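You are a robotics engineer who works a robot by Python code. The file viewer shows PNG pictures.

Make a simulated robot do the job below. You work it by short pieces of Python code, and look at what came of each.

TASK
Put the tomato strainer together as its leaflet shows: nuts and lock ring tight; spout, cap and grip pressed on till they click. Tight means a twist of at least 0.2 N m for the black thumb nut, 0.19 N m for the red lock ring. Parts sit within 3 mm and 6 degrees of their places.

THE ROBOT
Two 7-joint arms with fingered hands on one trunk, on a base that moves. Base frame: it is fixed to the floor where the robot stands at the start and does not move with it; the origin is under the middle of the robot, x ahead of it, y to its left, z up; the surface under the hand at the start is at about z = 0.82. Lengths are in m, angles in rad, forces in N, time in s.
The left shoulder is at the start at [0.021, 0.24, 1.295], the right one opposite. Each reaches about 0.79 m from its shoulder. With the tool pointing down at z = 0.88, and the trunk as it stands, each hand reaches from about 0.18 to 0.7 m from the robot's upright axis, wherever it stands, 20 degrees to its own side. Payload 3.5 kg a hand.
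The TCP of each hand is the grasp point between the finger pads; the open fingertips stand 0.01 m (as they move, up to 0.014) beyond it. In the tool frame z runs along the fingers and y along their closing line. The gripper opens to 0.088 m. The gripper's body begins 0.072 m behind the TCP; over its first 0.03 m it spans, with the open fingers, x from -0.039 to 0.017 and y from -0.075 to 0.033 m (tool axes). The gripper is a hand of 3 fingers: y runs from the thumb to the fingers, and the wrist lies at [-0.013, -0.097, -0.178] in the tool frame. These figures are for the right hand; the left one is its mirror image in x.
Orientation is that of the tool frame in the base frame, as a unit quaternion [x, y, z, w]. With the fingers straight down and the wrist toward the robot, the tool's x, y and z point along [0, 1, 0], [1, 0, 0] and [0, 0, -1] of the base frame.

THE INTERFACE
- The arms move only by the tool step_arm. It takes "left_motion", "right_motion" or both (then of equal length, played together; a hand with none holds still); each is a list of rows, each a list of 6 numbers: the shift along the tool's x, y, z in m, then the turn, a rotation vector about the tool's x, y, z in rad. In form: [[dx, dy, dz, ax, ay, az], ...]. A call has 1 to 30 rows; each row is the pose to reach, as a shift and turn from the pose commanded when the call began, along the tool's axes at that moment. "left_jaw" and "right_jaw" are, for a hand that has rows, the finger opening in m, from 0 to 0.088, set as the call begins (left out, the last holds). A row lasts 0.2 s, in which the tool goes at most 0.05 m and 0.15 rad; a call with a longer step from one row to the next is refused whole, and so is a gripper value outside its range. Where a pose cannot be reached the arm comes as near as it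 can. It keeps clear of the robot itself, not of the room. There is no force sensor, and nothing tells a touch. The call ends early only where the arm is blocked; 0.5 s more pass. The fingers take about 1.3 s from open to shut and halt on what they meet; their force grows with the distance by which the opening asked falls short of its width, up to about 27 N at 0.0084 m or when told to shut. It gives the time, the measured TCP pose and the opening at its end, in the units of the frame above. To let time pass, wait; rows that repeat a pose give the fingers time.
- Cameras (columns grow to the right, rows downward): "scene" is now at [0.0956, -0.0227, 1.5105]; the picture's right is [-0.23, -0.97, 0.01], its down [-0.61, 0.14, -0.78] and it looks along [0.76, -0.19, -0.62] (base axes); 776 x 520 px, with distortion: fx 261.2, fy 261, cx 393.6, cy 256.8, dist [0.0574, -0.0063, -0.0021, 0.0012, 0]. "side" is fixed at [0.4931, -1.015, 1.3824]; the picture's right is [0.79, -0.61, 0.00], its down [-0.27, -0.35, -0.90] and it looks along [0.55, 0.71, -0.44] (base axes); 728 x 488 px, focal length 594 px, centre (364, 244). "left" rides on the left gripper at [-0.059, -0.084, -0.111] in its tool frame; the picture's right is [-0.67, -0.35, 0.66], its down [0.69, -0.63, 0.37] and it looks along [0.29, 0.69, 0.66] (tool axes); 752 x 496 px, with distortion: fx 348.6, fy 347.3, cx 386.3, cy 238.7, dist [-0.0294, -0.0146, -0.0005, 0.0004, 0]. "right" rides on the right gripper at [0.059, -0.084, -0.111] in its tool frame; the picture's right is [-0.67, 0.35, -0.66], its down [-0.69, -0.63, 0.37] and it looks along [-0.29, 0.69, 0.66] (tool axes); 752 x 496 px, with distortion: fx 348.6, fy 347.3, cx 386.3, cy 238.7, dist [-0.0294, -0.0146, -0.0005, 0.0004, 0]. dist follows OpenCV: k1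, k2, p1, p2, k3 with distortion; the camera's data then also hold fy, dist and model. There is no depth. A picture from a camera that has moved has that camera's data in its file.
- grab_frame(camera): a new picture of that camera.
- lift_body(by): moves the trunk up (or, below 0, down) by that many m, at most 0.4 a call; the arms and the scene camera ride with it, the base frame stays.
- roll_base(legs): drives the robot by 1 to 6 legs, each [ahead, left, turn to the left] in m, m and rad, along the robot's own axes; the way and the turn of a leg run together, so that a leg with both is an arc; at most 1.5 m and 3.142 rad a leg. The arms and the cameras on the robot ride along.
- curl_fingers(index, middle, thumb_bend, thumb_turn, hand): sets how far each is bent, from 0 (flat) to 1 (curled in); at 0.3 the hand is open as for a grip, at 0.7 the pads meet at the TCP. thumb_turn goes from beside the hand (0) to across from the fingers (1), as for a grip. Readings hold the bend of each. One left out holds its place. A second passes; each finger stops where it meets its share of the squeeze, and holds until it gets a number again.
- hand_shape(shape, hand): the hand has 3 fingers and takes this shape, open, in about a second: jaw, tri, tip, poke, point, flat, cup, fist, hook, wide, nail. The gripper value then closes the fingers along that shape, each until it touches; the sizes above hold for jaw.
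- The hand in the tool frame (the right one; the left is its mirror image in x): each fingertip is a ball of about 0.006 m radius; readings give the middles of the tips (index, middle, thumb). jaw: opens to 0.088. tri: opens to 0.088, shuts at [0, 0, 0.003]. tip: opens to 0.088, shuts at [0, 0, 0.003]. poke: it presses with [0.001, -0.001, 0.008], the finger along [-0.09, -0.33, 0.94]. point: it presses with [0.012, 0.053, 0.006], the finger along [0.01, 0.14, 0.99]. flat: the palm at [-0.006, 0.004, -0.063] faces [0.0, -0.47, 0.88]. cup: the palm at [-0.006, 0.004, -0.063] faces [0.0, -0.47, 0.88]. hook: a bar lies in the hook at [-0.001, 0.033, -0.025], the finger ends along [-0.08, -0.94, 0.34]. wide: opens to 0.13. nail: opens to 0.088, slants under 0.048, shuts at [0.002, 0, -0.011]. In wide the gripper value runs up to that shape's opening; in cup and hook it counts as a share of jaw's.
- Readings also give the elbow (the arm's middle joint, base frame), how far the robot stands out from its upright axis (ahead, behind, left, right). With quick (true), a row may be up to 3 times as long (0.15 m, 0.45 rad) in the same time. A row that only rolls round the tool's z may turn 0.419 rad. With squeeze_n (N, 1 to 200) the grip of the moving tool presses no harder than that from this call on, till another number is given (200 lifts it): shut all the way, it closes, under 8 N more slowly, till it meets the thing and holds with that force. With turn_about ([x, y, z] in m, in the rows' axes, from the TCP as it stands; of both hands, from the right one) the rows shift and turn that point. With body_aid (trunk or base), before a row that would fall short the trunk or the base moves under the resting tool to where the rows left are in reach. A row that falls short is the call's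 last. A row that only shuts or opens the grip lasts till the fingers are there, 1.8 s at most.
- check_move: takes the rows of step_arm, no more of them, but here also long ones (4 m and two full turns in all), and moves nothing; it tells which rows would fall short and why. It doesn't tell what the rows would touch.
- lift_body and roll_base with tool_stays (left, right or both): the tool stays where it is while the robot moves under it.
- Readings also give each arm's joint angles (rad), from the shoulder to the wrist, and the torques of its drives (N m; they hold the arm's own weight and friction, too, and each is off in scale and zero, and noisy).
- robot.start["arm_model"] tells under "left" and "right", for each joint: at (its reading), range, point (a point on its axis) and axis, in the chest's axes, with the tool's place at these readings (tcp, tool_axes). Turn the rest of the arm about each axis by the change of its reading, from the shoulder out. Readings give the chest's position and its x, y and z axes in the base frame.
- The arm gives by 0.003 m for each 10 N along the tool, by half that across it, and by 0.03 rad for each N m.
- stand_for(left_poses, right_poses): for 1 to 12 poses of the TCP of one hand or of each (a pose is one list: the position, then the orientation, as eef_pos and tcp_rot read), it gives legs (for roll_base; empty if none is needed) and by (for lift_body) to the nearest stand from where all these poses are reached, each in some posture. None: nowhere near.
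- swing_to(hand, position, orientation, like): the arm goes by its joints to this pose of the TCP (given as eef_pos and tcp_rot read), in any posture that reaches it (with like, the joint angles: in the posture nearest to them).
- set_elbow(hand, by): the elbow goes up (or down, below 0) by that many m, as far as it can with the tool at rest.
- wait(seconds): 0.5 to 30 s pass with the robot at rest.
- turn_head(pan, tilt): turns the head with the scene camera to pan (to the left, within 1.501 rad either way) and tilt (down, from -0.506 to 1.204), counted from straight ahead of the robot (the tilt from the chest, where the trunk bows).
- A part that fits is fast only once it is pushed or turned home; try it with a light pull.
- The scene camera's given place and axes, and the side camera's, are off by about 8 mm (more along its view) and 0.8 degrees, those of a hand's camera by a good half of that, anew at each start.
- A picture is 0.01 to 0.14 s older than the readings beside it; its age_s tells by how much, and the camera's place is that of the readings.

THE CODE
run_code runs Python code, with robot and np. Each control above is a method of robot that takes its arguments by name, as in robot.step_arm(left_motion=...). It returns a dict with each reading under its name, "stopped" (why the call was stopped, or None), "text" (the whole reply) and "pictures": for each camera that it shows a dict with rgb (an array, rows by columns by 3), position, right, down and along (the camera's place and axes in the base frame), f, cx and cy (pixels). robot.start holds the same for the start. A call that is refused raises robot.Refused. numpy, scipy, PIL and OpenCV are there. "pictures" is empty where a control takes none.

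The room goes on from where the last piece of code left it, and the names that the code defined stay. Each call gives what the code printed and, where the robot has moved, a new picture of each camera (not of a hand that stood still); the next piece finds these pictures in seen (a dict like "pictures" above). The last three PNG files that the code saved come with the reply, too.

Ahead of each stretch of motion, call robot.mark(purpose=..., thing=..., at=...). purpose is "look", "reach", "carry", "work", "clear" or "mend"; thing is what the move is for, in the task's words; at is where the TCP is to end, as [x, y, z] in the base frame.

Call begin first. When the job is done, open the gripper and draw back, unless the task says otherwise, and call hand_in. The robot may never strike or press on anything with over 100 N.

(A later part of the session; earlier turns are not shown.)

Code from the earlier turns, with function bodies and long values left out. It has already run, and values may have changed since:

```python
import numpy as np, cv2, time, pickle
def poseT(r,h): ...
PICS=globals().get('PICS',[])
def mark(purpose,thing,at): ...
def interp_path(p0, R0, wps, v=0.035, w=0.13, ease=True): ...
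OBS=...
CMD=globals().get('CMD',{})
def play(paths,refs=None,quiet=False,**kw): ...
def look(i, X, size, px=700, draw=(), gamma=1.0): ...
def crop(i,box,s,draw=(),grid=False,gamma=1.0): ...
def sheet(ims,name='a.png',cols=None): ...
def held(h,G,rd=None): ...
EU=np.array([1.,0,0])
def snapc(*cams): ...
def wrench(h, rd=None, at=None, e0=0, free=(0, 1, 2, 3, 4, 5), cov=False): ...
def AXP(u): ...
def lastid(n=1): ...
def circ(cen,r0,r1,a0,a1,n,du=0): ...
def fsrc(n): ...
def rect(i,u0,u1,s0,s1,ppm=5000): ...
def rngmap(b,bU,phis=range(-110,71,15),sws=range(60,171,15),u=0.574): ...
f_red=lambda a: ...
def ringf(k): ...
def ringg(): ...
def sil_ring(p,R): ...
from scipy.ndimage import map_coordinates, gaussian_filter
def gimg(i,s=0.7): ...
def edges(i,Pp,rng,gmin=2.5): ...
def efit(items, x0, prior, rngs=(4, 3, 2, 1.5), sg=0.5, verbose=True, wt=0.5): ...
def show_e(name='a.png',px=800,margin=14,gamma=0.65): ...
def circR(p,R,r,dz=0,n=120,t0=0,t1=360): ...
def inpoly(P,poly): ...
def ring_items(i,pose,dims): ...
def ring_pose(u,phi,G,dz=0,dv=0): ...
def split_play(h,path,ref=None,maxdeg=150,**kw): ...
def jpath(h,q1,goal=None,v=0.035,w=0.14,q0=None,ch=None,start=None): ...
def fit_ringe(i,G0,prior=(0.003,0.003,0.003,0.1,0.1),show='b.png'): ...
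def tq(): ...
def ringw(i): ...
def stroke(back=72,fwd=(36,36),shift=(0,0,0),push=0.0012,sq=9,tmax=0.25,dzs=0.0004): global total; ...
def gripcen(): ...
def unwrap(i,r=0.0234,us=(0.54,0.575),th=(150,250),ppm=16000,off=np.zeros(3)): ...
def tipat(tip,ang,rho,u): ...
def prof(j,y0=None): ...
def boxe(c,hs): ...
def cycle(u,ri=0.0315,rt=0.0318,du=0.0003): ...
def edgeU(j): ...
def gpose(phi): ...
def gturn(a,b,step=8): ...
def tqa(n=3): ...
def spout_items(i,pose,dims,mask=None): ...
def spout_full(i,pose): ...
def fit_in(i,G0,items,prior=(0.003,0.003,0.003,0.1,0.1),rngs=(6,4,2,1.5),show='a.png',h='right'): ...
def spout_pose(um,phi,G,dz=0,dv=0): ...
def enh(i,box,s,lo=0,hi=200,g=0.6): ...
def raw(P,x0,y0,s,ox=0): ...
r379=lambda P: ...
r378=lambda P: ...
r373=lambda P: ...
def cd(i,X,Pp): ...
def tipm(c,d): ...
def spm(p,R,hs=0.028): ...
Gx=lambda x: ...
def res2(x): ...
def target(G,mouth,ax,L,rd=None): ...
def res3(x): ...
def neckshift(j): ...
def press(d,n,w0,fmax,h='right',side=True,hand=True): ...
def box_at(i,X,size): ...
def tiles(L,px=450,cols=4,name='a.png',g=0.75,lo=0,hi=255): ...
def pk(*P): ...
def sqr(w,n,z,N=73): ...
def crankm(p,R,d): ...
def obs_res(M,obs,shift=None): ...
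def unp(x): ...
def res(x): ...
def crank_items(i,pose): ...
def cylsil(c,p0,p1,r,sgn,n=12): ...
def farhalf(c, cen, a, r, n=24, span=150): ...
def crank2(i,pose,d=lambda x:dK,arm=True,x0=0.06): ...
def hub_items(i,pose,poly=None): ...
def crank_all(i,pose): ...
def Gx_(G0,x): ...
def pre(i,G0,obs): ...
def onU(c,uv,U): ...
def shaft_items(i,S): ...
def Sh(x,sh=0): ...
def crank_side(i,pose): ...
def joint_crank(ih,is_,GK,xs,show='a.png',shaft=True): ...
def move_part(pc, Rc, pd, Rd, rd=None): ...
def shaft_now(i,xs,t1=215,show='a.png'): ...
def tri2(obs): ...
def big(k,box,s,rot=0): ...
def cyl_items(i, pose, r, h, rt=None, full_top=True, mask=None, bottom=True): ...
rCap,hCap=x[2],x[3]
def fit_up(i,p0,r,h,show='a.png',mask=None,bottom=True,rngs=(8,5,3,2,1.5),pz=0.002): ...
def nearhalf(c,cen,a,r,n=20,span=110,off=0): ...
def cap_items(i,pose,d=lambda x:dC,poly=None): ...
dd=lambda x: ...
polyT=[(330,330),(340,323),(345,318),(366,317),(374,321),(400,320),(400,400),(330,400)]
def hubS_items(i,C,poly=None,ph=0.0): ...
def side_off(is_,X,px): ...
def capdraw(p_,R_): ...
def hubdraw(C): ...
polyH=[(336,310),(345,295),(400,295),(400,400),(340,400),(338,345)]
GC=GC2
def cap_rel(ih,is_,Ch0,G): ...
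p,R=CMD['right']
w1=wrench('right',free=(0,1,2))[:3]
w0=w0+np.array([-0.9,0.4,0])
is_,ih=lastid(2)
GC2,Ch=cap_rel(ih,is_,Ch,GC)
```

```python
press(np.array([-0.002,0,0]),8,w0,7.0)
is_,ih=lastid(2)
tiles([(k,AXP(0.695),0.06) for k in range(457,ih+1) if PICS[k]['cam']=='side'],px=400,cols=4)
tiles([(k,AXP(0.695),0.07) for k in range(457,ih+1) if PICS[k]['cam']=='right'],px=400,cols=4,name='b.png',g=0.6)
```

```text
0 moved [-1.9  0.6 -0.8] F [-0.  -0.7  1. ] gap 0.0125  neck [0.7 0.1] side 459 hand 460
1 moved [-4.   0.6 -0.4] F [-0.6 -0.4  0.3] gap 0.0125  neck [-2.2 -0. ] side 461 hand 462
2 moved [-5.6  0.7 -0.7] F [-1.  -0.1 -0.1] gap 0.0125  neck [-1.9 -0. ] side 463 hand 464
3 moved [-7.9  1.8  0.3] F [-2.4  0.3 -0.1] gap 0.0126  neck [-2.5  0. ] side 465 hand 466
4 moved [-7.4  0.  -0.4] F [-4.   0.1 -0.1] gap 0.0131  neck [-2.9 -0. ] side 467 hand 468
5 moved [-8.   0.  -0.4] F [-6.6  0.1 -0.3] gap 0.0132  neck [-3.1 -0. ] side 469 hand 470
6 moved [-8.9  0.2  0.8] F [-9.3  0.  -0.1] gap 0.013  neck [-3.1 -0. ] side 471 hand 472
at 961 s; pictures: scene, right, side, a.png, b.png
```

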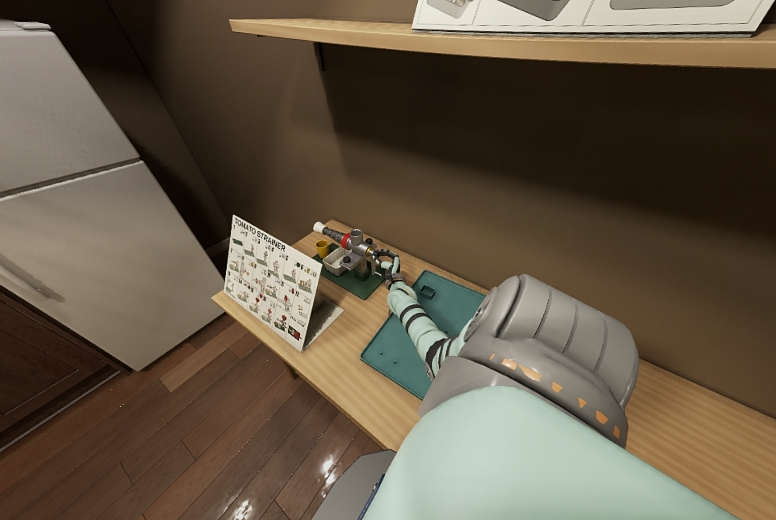

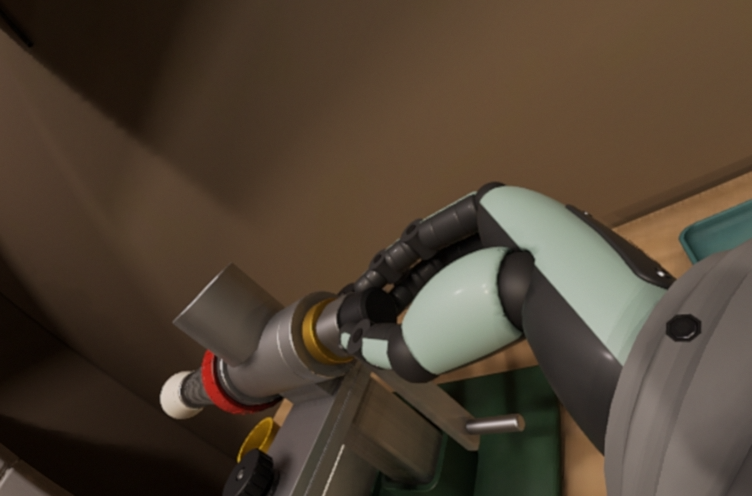

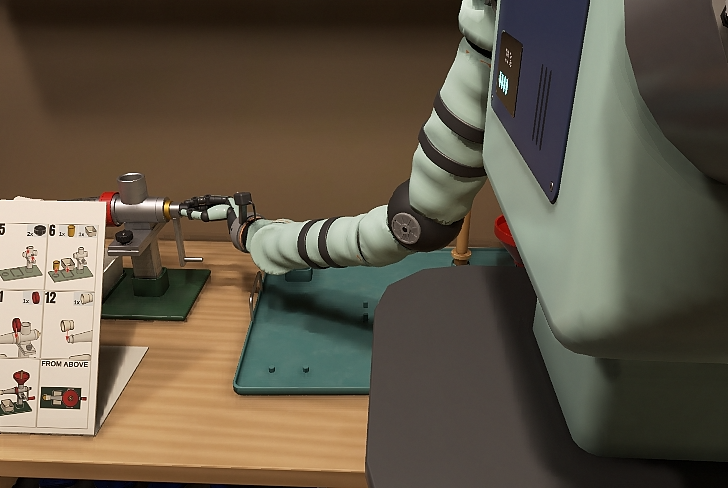

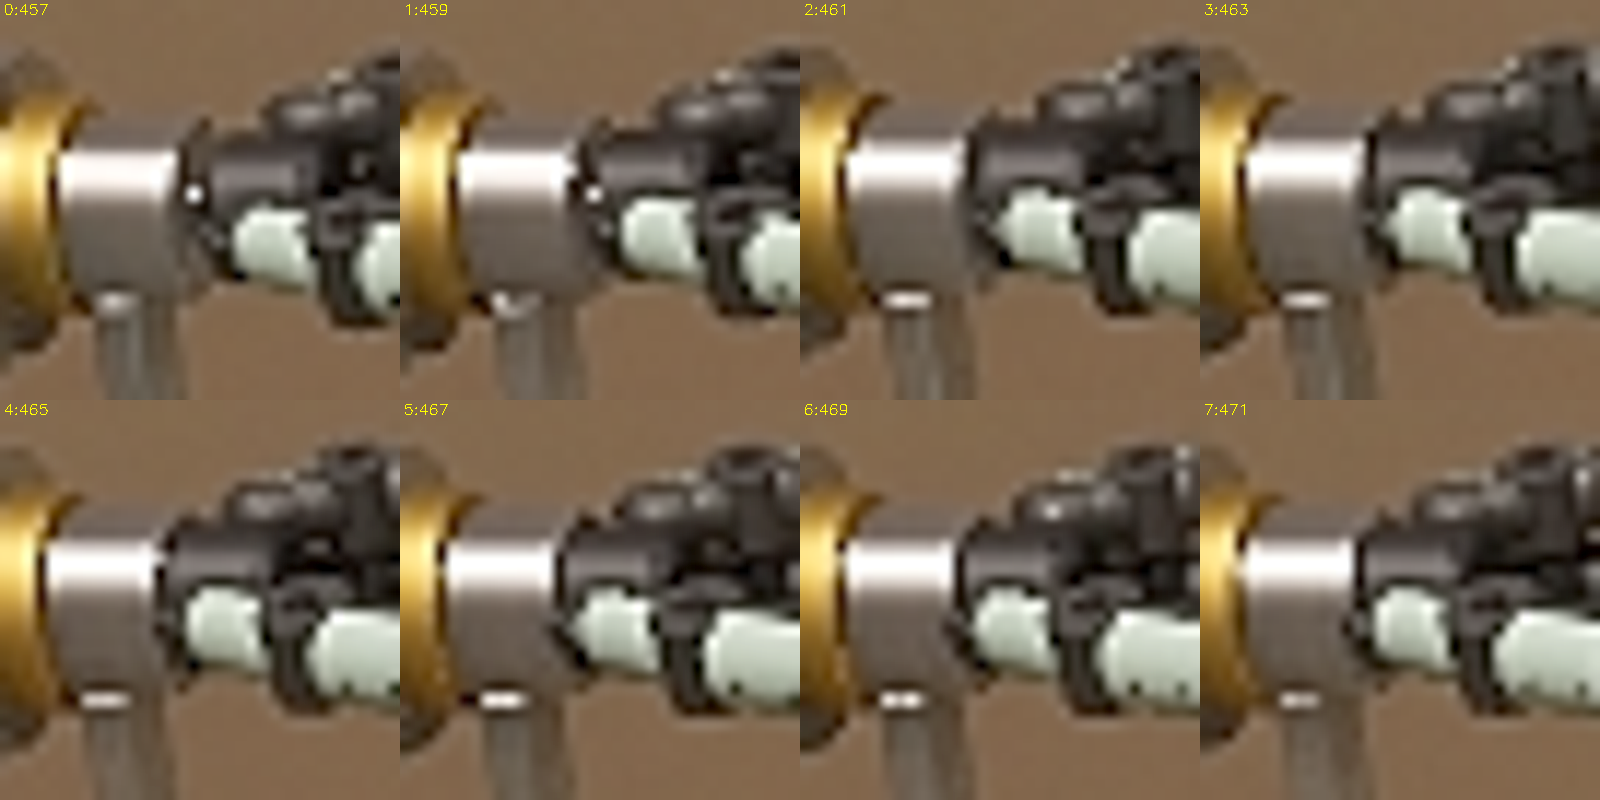

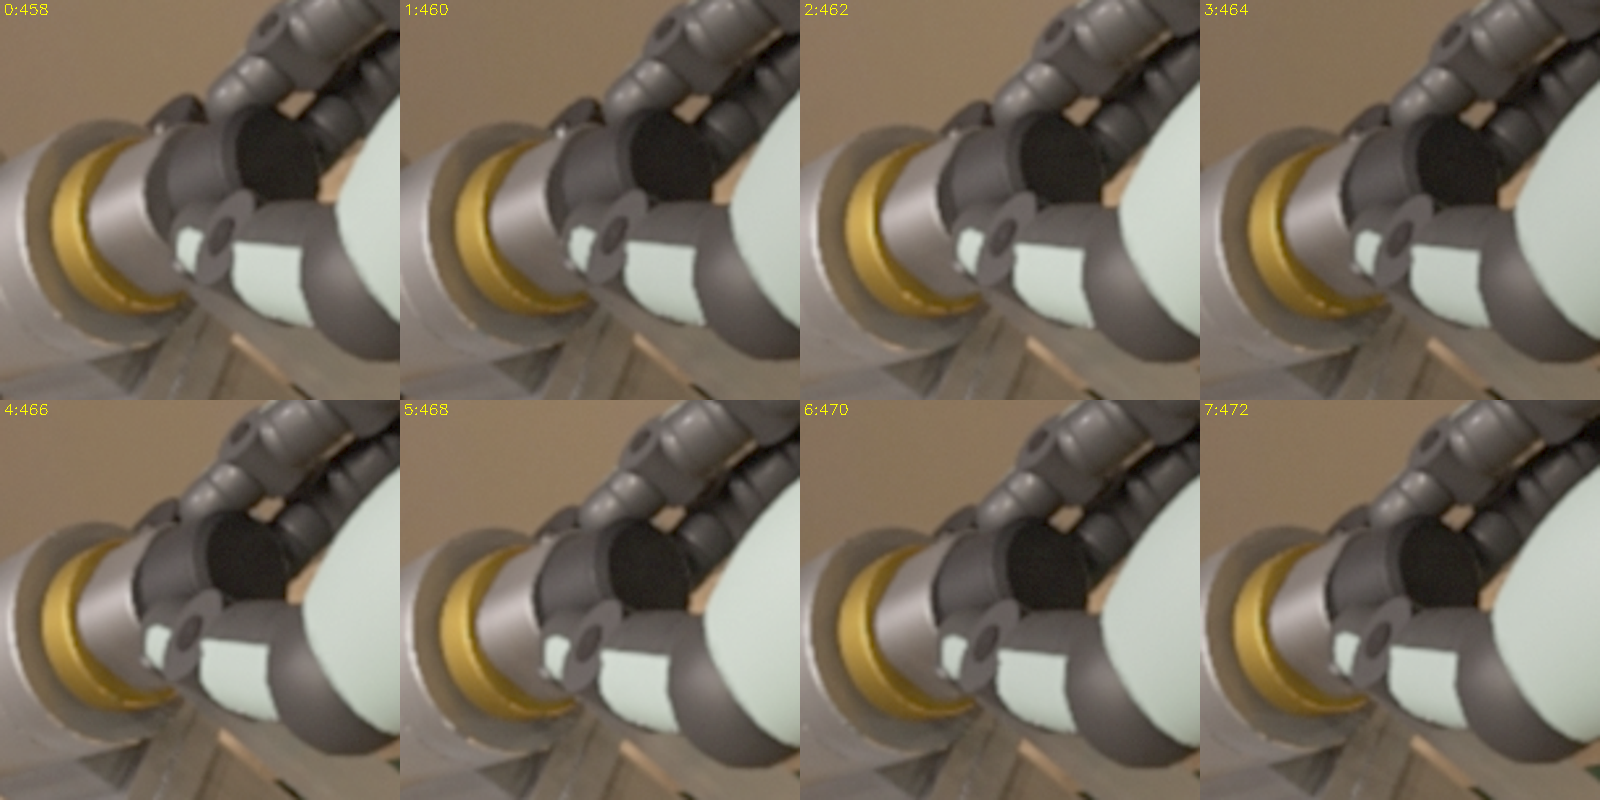

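```python
def prof(i,p0,p1,wd=2.0,n=None):
    g=PICS[i]['rgb'].astype(float).mean(2); p0=np.array(p0,float); p1=np.array(p1,float); L=np.linalg.norm(p1-p0); a=(p1-p0)/L; nn=np.array([-a[1],a[0]])
    s=np.arange(0,L,0.1); out=0
    for o in np.linspace(-wd,wd,5):
        Pq=p0+s[:,None]*a+o*nn; out=out+map_coordinates(g,[Pq[:,1],Pq[:,0]],order=3)
    return s,out/5
from scipy.ndimage import map_coordinates
for i in range(458,473,2):
    s,g=prof(i,(310,318),(385,303),1.5); d=np.gradient(g,s)
    ks=[k for k in range(3,len(d)-3) if abs(d[k])>4 and abs(d[k])==np.abs(d[max(0,k-15):k+16]).max()]
    print(i,[(round(s[k],1),int(d[k])) for k in ks])
sheet([crop(k,(300,275,400,365),7.5,gamma=0.55) for k in(464,472)],'a.png',2)
```

```text
458 [(np.float64(5.8), 13), (np.float64(21.7), -19), (np.float64(30.2), 6), (np.float64(46.5), -4), (np.float64(50.4), -12), (np.float64(55.7), -11)]
460 [(np.float64(6.7), 11), (np.float64(23.8), -22), (np.float64(29.7), 6), (np.float64(49.5), -9), (np.float64(54.7), -8)]
462 [(np.float64(7.3), 12), (np.float64(23.9), -30), (np.float64(30.1), 8), (np.float64(49.7), -10), (np.float64(54.6), -10)]
464 [(np.float64(1.2), -20), (np.float64(8.2), 10), (np.float64(25.2), -25), (np.float64(29.8), 8), (np.float64(49.5), -10), (np.float64(54.6), -8)]
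466 [(np.float64(1.4), -22), (np.float64(8.9), 9), (np.float64(26.3), -28), (np.float64(30.0), 11), (np.float64(49.9), -11), (np.float64(55.1), -9)]
468 [(np.float64(1.3), -24), (np.float64(8.7), 11), (np.float64(26.4), -33), (np.float64(30.1), 12), (np.float64(50.5), -14), (np.float64(55.8), -11)]
470 [(np.float64(2.4), -20), (np.float64(8.8), 11), (np.float64(26.5), -32), (np.float64(30.2), 11), (np.float64(50.9), -12), (np.float64(55.8), -10)]
472 [(np.float64(2.5), -24), (np.float64(8.7), 10), (np.float64(23.4), 4), (np.float64(26.6), -27), (np.float64(30.3), 11), (np.float64(51.1), -11), (np.float64(56.3), -9)]
at 961 s; pictures: a.png
```

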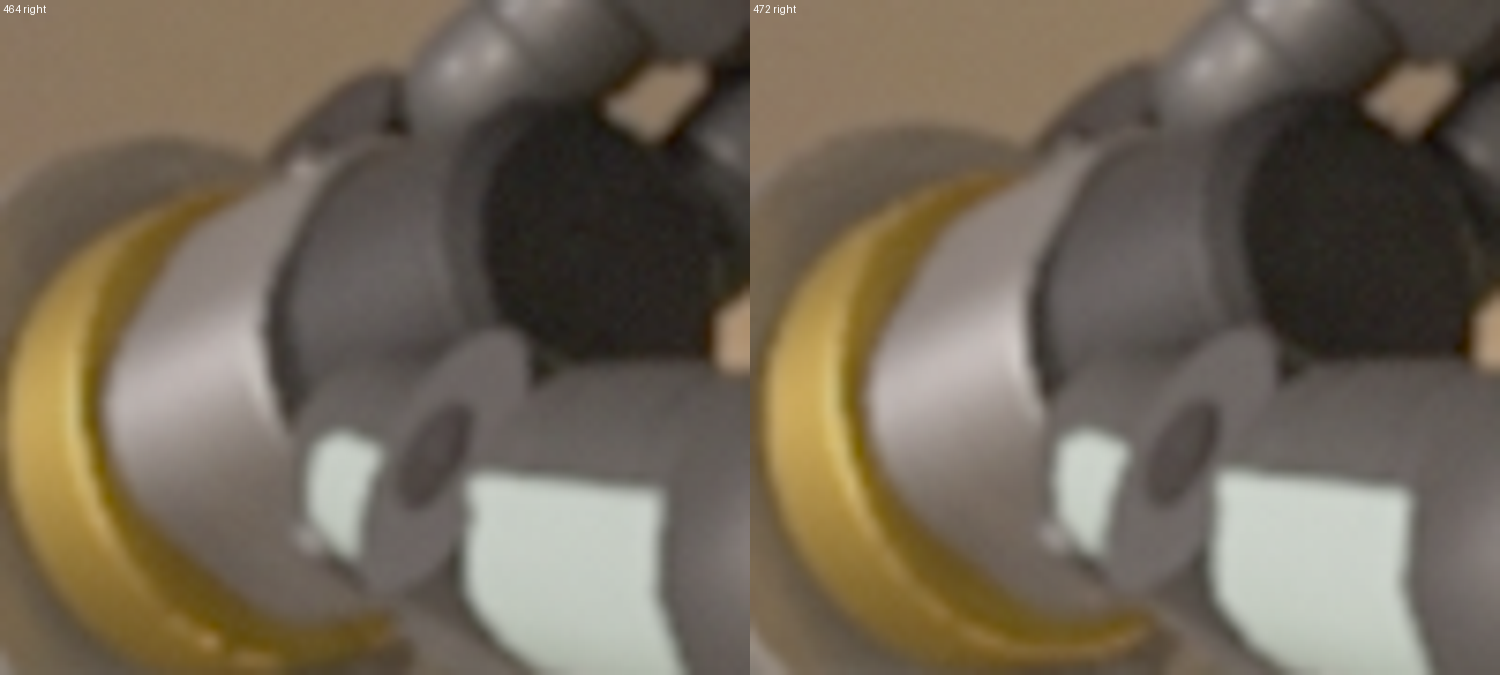

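```python
p,R=CMD['right']
play({'right':[(p+EU*0.004,R),(p+EU*0.008,R)]},quiet=True)
print(wrench('right',free=(0,1,2))[:3]-w0)
press(np.array([0.002,0,0]),6,w0,4.0)
is_,ih=lastid(2)
for i in range(472,ih+1):
    if PICS[i]['cam']!='right': continue
    s,g=prof(i,(310,318),(385,303),1.5); d=np.gradient(g,s)
    ks=[k for k in range(3,len(d)-3) if abs(d[k])>4 and abs(d[k])==np.abs(d[max(0,k-15):k+16]).max()]
    print(i,[(float(round(s[k],1)),int(d[k])) for k in ks])
tiles([(471,AXP(0.695),0.06),(is_,AXP(0.695),0.06),(472,AXP(0.695),0.06),(ih,AXP(0.695),0.06)],px=600,cols=2,g=0.6)
```

```text
[-0.0524 -1.8536  0.7882]
0 moved [ 1.7 -0.8 -0.6] F [ 1.8 -1.4  1.6] gap 0.0111  neck [-0.6  0. ] side 473 hand 474
1 moved [ 3.6 -0.1 -0.1] F [ 1.4 -0.   1.4] gap 0.0111  neck [0.8 0.1] side 475 hand 476
2 moved [ 5.7  1.7 -1. ] F [ 1.7 -0.5  2.3] gap 0.0118  neck [0.8 0.1] side 477 hand 478
3 moved [8.  0.2 1.2] F [ 2.7 -0.8  2.6] gap 0.0121  neck [0.7 0.1] side 479 hand 480
4 moved [ 9.8 -0.6  0.1] F [ 0.2 -0.5  0.4] gap 0.0122  neck [0.8 0.1] side 481 hand 482
5 moved [12.  -0.6  0.8] F [ 2.2 -1.8  0.5] gap 0.0118  neck [0.5 0. ] side 483 hand 484
472 [(2.5, -24), (8.7, 10), (23.4, 4), (26.6, -27), (30.3, 11), (51.1, -11), (56.3, -9)]
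474 [(1.2, -27), (5.8, 12), (20.6, 4), (24.4, -37), (27.5, 15), (48.3, -12), (53.4, -9)]
476 [(4.8, 10), (22.8, -31), (27.4, 12), (48.5, -12), (53.3, -8)]
478 [(3.9, 10), (20.1, -32), (27.4, 10), (48.2, -12), (53.1, -8)]
480 [(0.6, 12), (16.8, -20), (27.2, 7), (46.9, -10), (51.8, -10)]
482 [(1.6, 11), (16.5, -14), (26.7, 5), (46.9, -9), (51.9, -11)]
484 [(14.0, -19), (26.5, 8), (47.6, -11), (52.3, -8)]
at 965 s; pictures: scene, right, side, a.png
```

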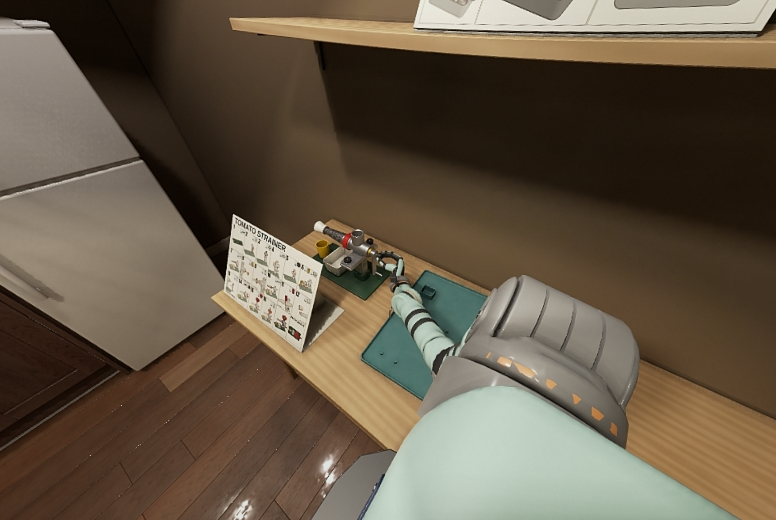

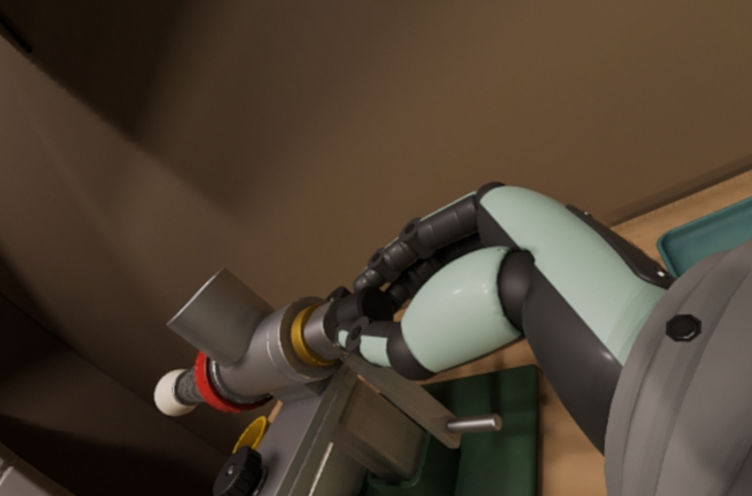

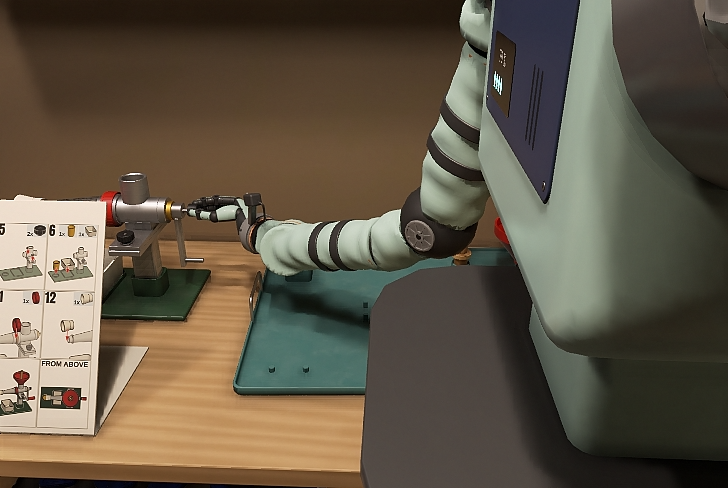

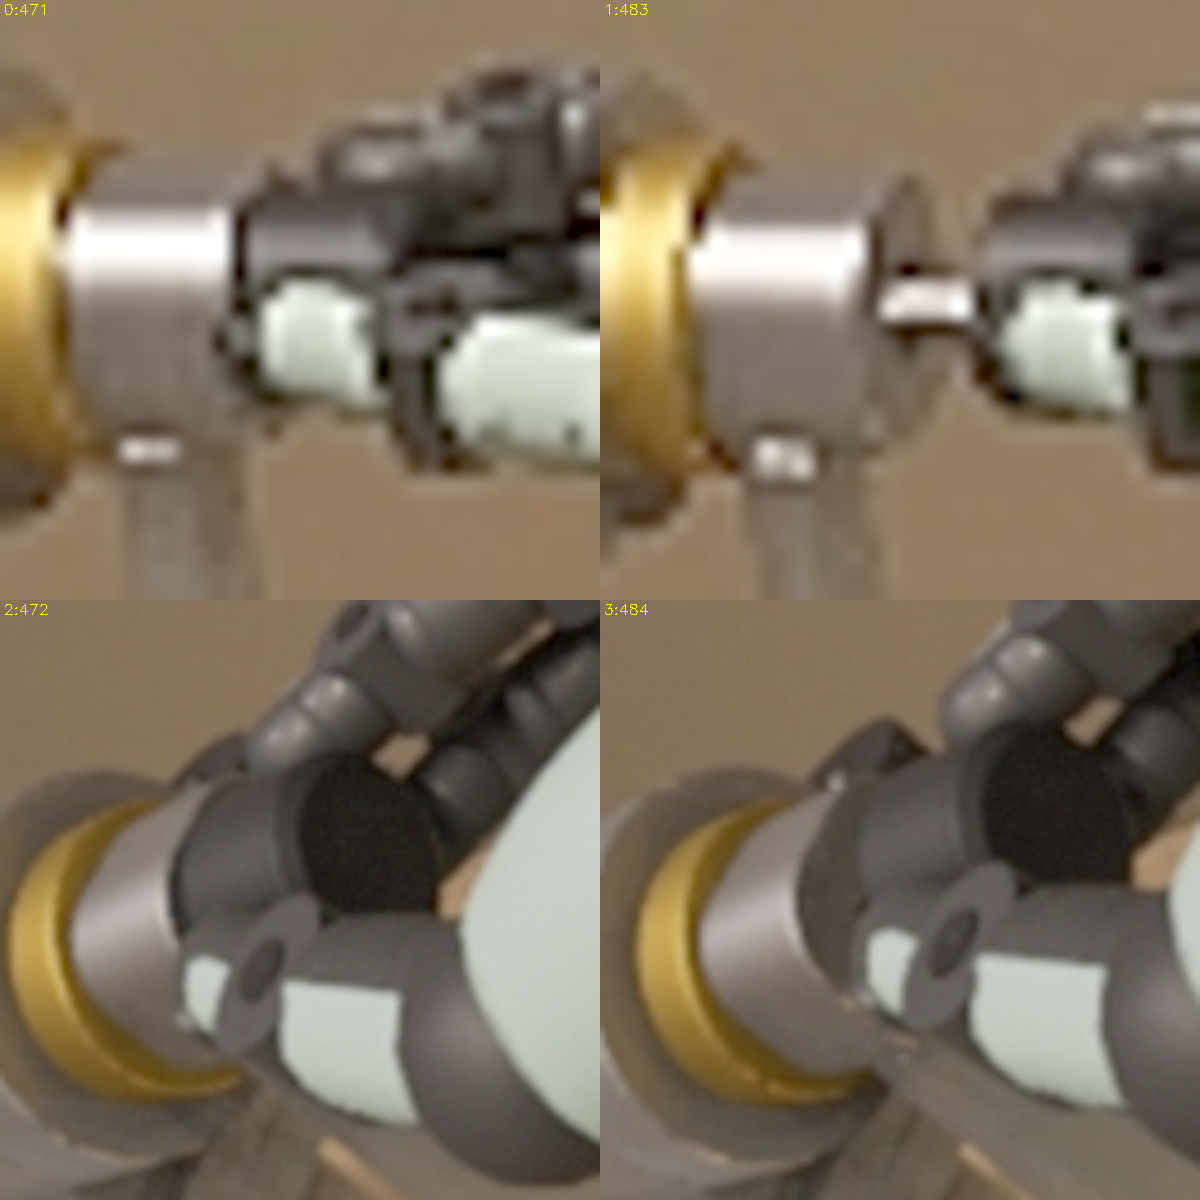

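```python
mark('mend','cap',AXP(0.728))
p,R=CMD['right']
play({'right':interp_path(p,R,[(p+EU*0.012,R)],0.005,0.1)})
snapc('right','side'); ih,is_=lastid(2)
tiles([(446,AXP(0.70),0.06),(is_,AXP(0.70),0.06),(445,AXP(0.70),0.06),(ih,AXP(0.70),0.06)],px=750,cols=2,g=0.6)
```

```text
right t 966.0 [0.726  0.4467 0.9924] dp [-1.9  5.5  0.7] dr [ 2. -5. -6.] gap 0.0118 elb [1.108 0.18  1.093] q [0.09 0.22 0.6  1.06 0.18 0.38 1.34] chz 1.382
pics [('right', 485), ('side', 486)]
at 966 s; pictures: scene, right, side, a.png
```

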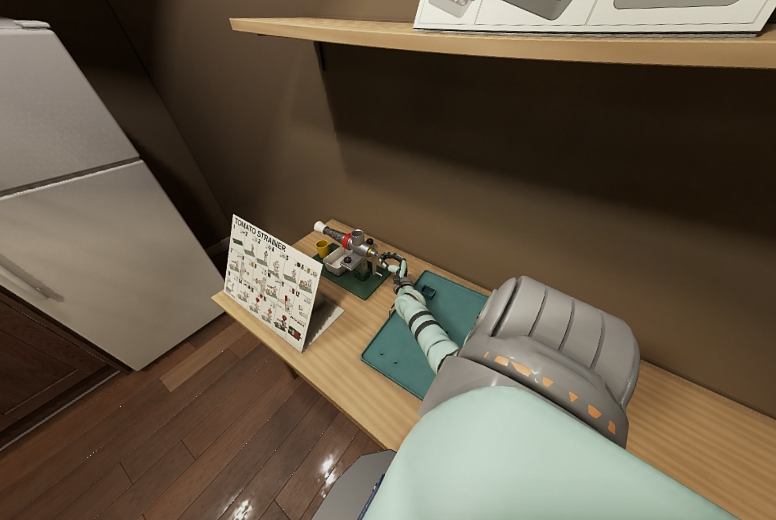

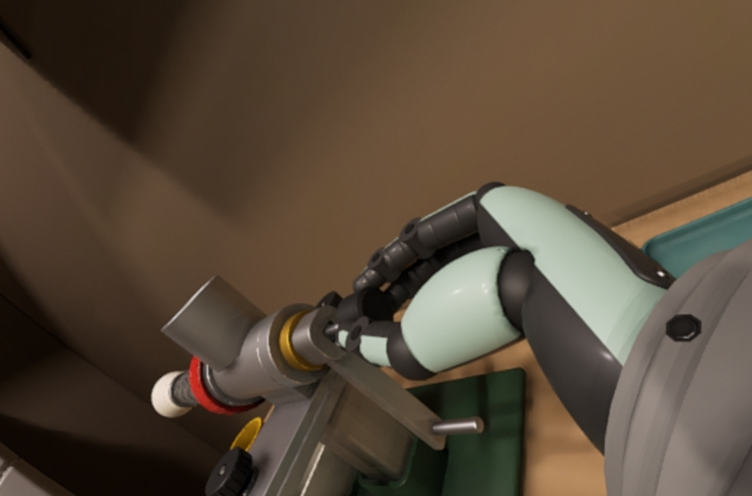

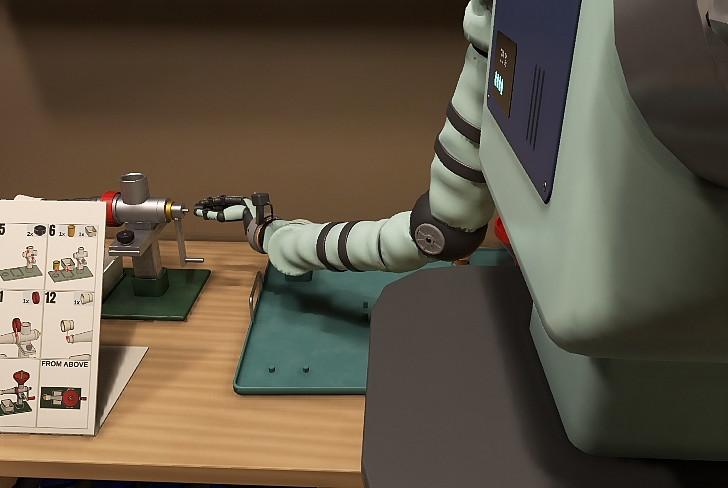

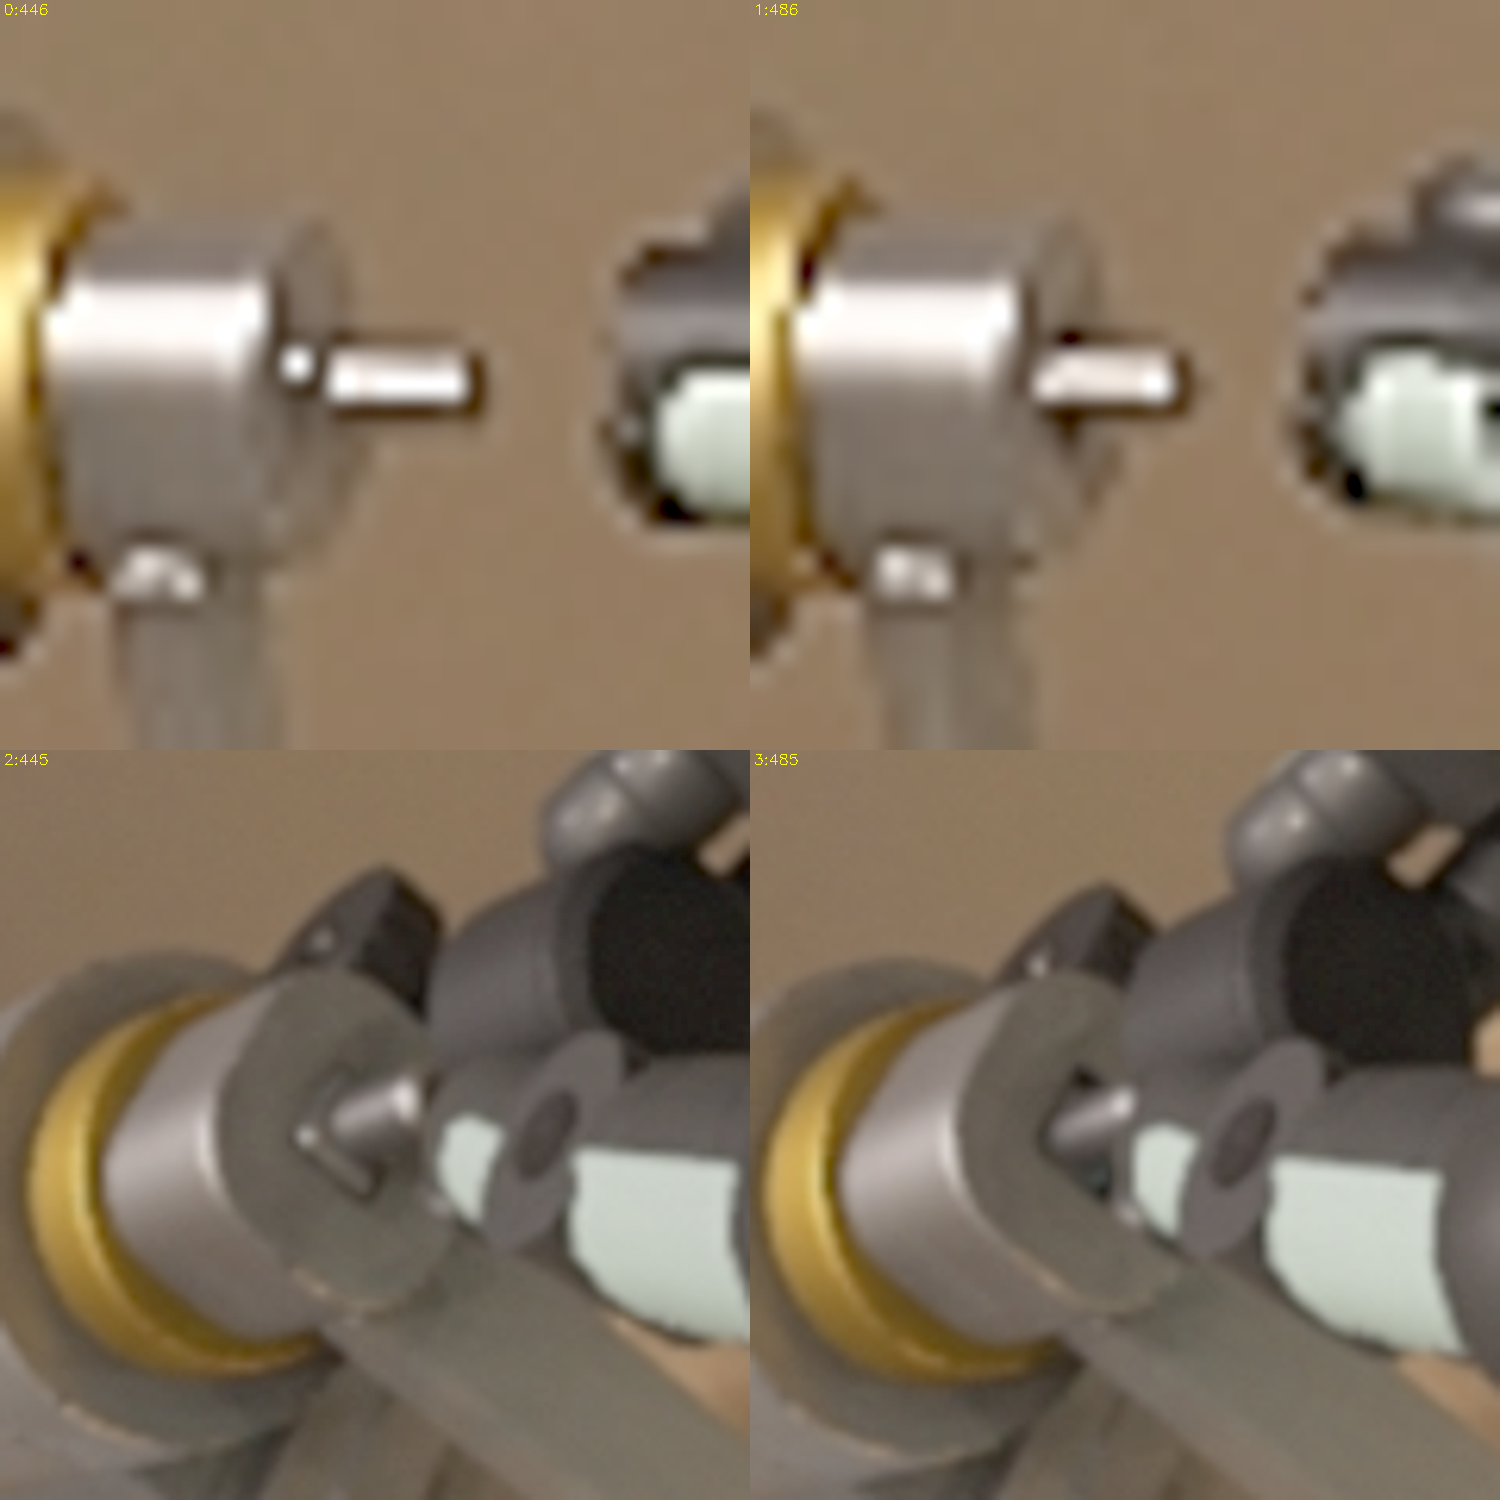

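```python
tiles([(k,AXP(0.695),0.04) for k in(452,453,455,457,459,461,463,465,471,473,475,477,479,481,483,486)],px=400,cols=4,g=0.6)
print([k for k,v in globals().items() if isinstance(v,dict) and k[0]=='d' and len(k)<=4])
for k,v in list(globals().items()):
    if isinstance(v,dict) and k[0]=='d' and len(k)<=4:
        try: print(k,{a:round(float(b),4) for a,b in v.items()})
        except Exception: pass
for k in('scrA','scrB','scrC','scrD','spout','ring','hTube','hCollar','hNeck','cup','postP','postS'): print(k,OBS[k])
```

```text
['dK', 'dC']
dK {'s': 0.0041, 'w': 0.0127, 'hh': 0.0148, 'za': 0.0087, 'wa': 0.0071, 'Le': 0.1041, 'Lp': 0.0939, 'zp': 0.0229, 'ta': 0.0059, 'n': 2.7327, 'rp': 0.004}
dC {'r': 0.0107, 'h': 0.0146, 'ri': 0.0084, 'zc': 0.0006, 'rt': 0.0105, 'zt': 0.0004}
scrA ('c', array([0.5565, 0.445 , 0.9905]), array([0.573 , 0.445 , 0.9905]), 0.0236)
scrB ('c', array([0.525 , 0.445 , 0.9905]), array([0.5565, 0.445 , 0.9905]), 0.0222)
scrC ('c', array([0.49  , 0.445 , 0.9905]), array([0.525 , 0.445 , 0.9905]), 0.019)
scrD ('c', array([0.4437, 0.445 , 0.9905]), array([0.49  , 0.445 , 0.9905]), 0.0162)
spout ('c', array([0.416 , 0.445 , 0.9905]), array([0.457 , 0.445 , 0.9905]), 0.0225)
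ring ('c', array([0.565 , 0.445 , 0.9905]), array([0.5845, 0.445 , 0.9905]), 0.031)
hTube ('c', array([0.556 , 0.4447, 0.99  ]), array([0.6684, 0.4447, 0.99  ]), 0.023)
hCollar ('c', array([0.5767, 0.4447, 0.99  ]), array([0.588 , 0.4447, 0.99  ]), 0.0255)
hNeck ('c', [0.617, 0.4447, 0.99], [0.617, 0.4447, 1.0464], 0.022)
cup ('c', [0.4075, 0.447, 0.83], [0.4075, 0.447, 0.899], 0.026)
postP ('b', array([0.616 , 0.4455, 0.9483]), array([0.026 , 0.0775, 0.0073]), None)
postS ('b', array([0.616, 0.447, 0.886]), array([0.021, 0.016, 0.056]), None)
at 966 s; pictures: a.png
```

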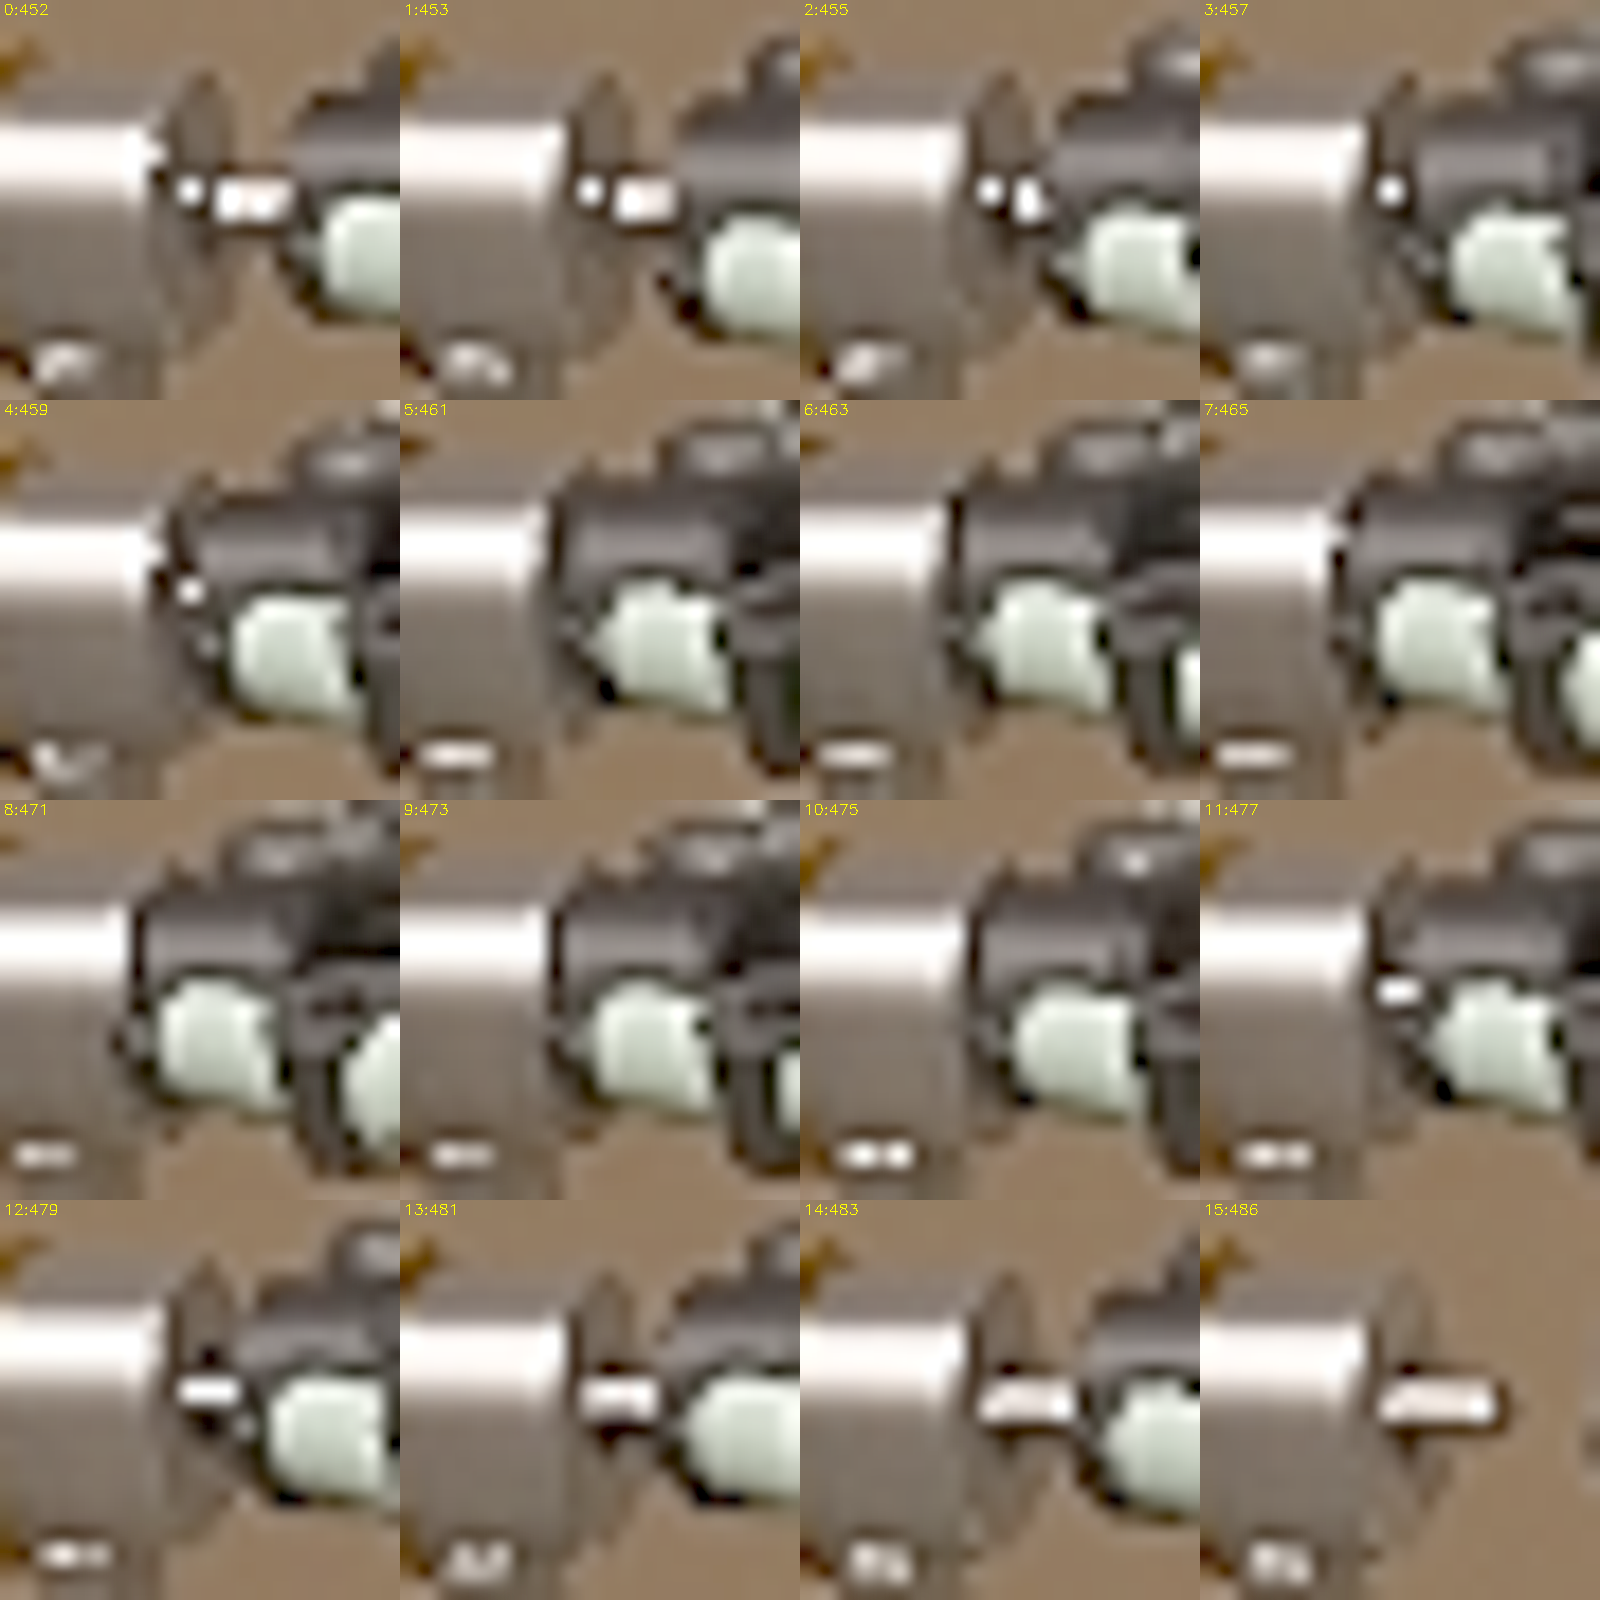

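```python
for k in range(366,407):
    c=PICS[k]; rd=c['rd']
    try: f=wrench('right',rd=rd,free=(0,1,2))[:3]
    except Exception as e: f=None
    print(k,c['cam'],'t %.1f'%rd['t'],np.round(poseT(rd,'right')[0],4),None if f is None else np.round(f,1),rd.get('right_finger_gap'))
```

```text
366 right t 864.8 [0.5741 0.4452 0.9883] [-1.4  1.7  0.1] 0.0553
367 right t 865.9 [0.574  0.4455 0.9886] [-1.   2.2  4.1] 0.0519
368 right t 866.7 [0.5725 0.4441 0.9889] [-0.9  3.5  2.6] 0.0522
369 right t 867.8 [0.5722 0.4451 0.9904] [-0.4  2.3 -4. ] 0.0526
370 right t 868.9 [0.5733 0.4451 0.9896] [-1.3  1.4  0.6] 0.0506
371 right t 869.9 [0.5731 0.445  0.9899] [-1.  -0.6  2. ] 0.0734
372 side t 869.9 [0.5715 0.4441 0.9905] [-1.  -0.6  2. ] 0.0734
373 right t 871.8 [0.408  0.4461 1.087 ] [0.3 0.4 0.4] 0.0789
374 right t 875.9 [1.1054 0.4334 1.0853] [-0.3  0.   1.1] 0.0789
375 right t 879.2 [1.1301 0.4517 0.9453] [0.6 0.  1.8] 0.0789
376 right t 880.6 [1.1369 0.4647 0.859 ] [ 0.7 -0.1  1.5] 0.065
377 right t 884.4 [1.1342 0.4607 0.9285] [ 1.5 -1.1  3.5] 0.0313
378 right t 892.1 [0.3834 0.4434 1.1042] [-0.5 -0.4  1.3] 0.0304
379 right t 893.6 [0.3829 0.4428 0.9877] [-0.4  0.2  0.6] 0.0303
380 right t 894.7 [0.408  0.4466 0.9893] [-0.1 -0.5  1.5] 0.0303
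381 right t 898.1 [0.4218 0.445  0.9881] [-0.4 -0.4  1.7] 0.0297
382 side t 898.6 [0.4233 0.4464 0.9889] [-0.4 -0.2  1.7] 0.0297
383 right t 898.6 [0.4248 0.4452 0.9891] [-0.4 -0.2  1.7] 0.0297
384 side t 899.1 [0.4245 0.446  0.9882] [-0.5 -0.2  1.5] 0.03
385 right t 899.1 [0.4261 0.4458 0.9885] [-0.5 -0.2  1.5] 0.03
386 side t 899.5 [0.4254 0.4446 0.9884] [ 0.3 -0.6  2.1] 0.0309
387 right t 899.5 [0.4274 0.4443 0.9887] [ 0.3 -0.6  2.1] 0.0309
388 side t 899.9 [0.4261 0.4455 0.9897] [1.9 0.2 1.6] 0.0309
389 right t 899.9 [0.4271 0.4458 0.9885] [1.9 0.2 1.6] 0.0309
390 side t 900.3 [0.4276 0.4453 0.9892] [2.9 0.8 0.3] 0.0308
391 right t 900.3 [0.4292 0.445  0.9882] [2.9 0.8 0.3] 0.0308
392 side t 900.7 [0.4272 0.444  0.9884] [ 5.1 -0.1  0.3] 0.0305
393 right t 900.7 [0.4305 0.4458 0.9894] [ 5.1 -0.1  0.3] 0.0305
394 side t 901.1 [0.4291 0.4454 0.9896] [ 6.4  0.7 -0.6] 0.0306
395 right t 901.1 [0.4293 0.4455 0.9886] [ 6.4  0.7 -0.6] 0.0306
396 side t 901.5 [0.4297 0.4454 0.9898] [ 8.7  0.2 -0.7] 0.0307
397 right t 901.5 [0.43   0.4456 0.9887] [ 8.7  0.2 -0.7] 0.0307
398 side t 902.1 [0.4287 0.4442 0.9905] [10.5 -0.2 -0.4] 0.0309
399 right t 902.1 [0.4308 0.4451 0.9893] [10.5 -0.2 -0.4] 0.0309
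400 side t 903.5 [0.4264 0.4457 0.9886] [-2.  -0.2  2.2] 0.0304
401 right t 903.5 [0.4271 0.4448 0.9881] [-2.  -0.2  2.2] 0.0304
402 side t 904.0 [0.4254 0.446  0.9886] [-4.4 -0.2  3.3] 0.0305
403 right t 904.0 [0.4267 0.4449 0.9886] [-4.4 -0.2  3.3] 0.0305
404 right t 908.3 [0.3679 0.4436 1.0919] [ 0.3 -0.1  0.9] 0.0596
405 right t 912.5 [1.0282 0.4462 1.0931] [-0.4 -0.1  1.1] 0.0596
406 side t 912.5 [1.0265 0.446  1.093 ] [-0.4 -0.1  1.1] 0.0596
at 966 s; pictures: none, as the robot has not moved
```

```python
tiles([(k,AXP(0.455),0.09) for k in(383,385,387,389,391,393,395,399,401,403)]+[(404,AXP(0.43),0.12),(380,AXP(0.45),0.12)],px=400,cols=4,g=0.7)
print([k for k,c in enumerate(PICS) if 290<k<366 and c['cam']=='right' and c['position'][0]<0.6])
```

```text
[293, 295, 296, 298, 300, 302, 304, 306, 308, 310, 312, 314, 315, 325, 327, 328, 330, 332, 334, 337, 345, 346, 353, 354, 356, 358, 360, 362, 364]
at 966 s; pictures: a.png
```

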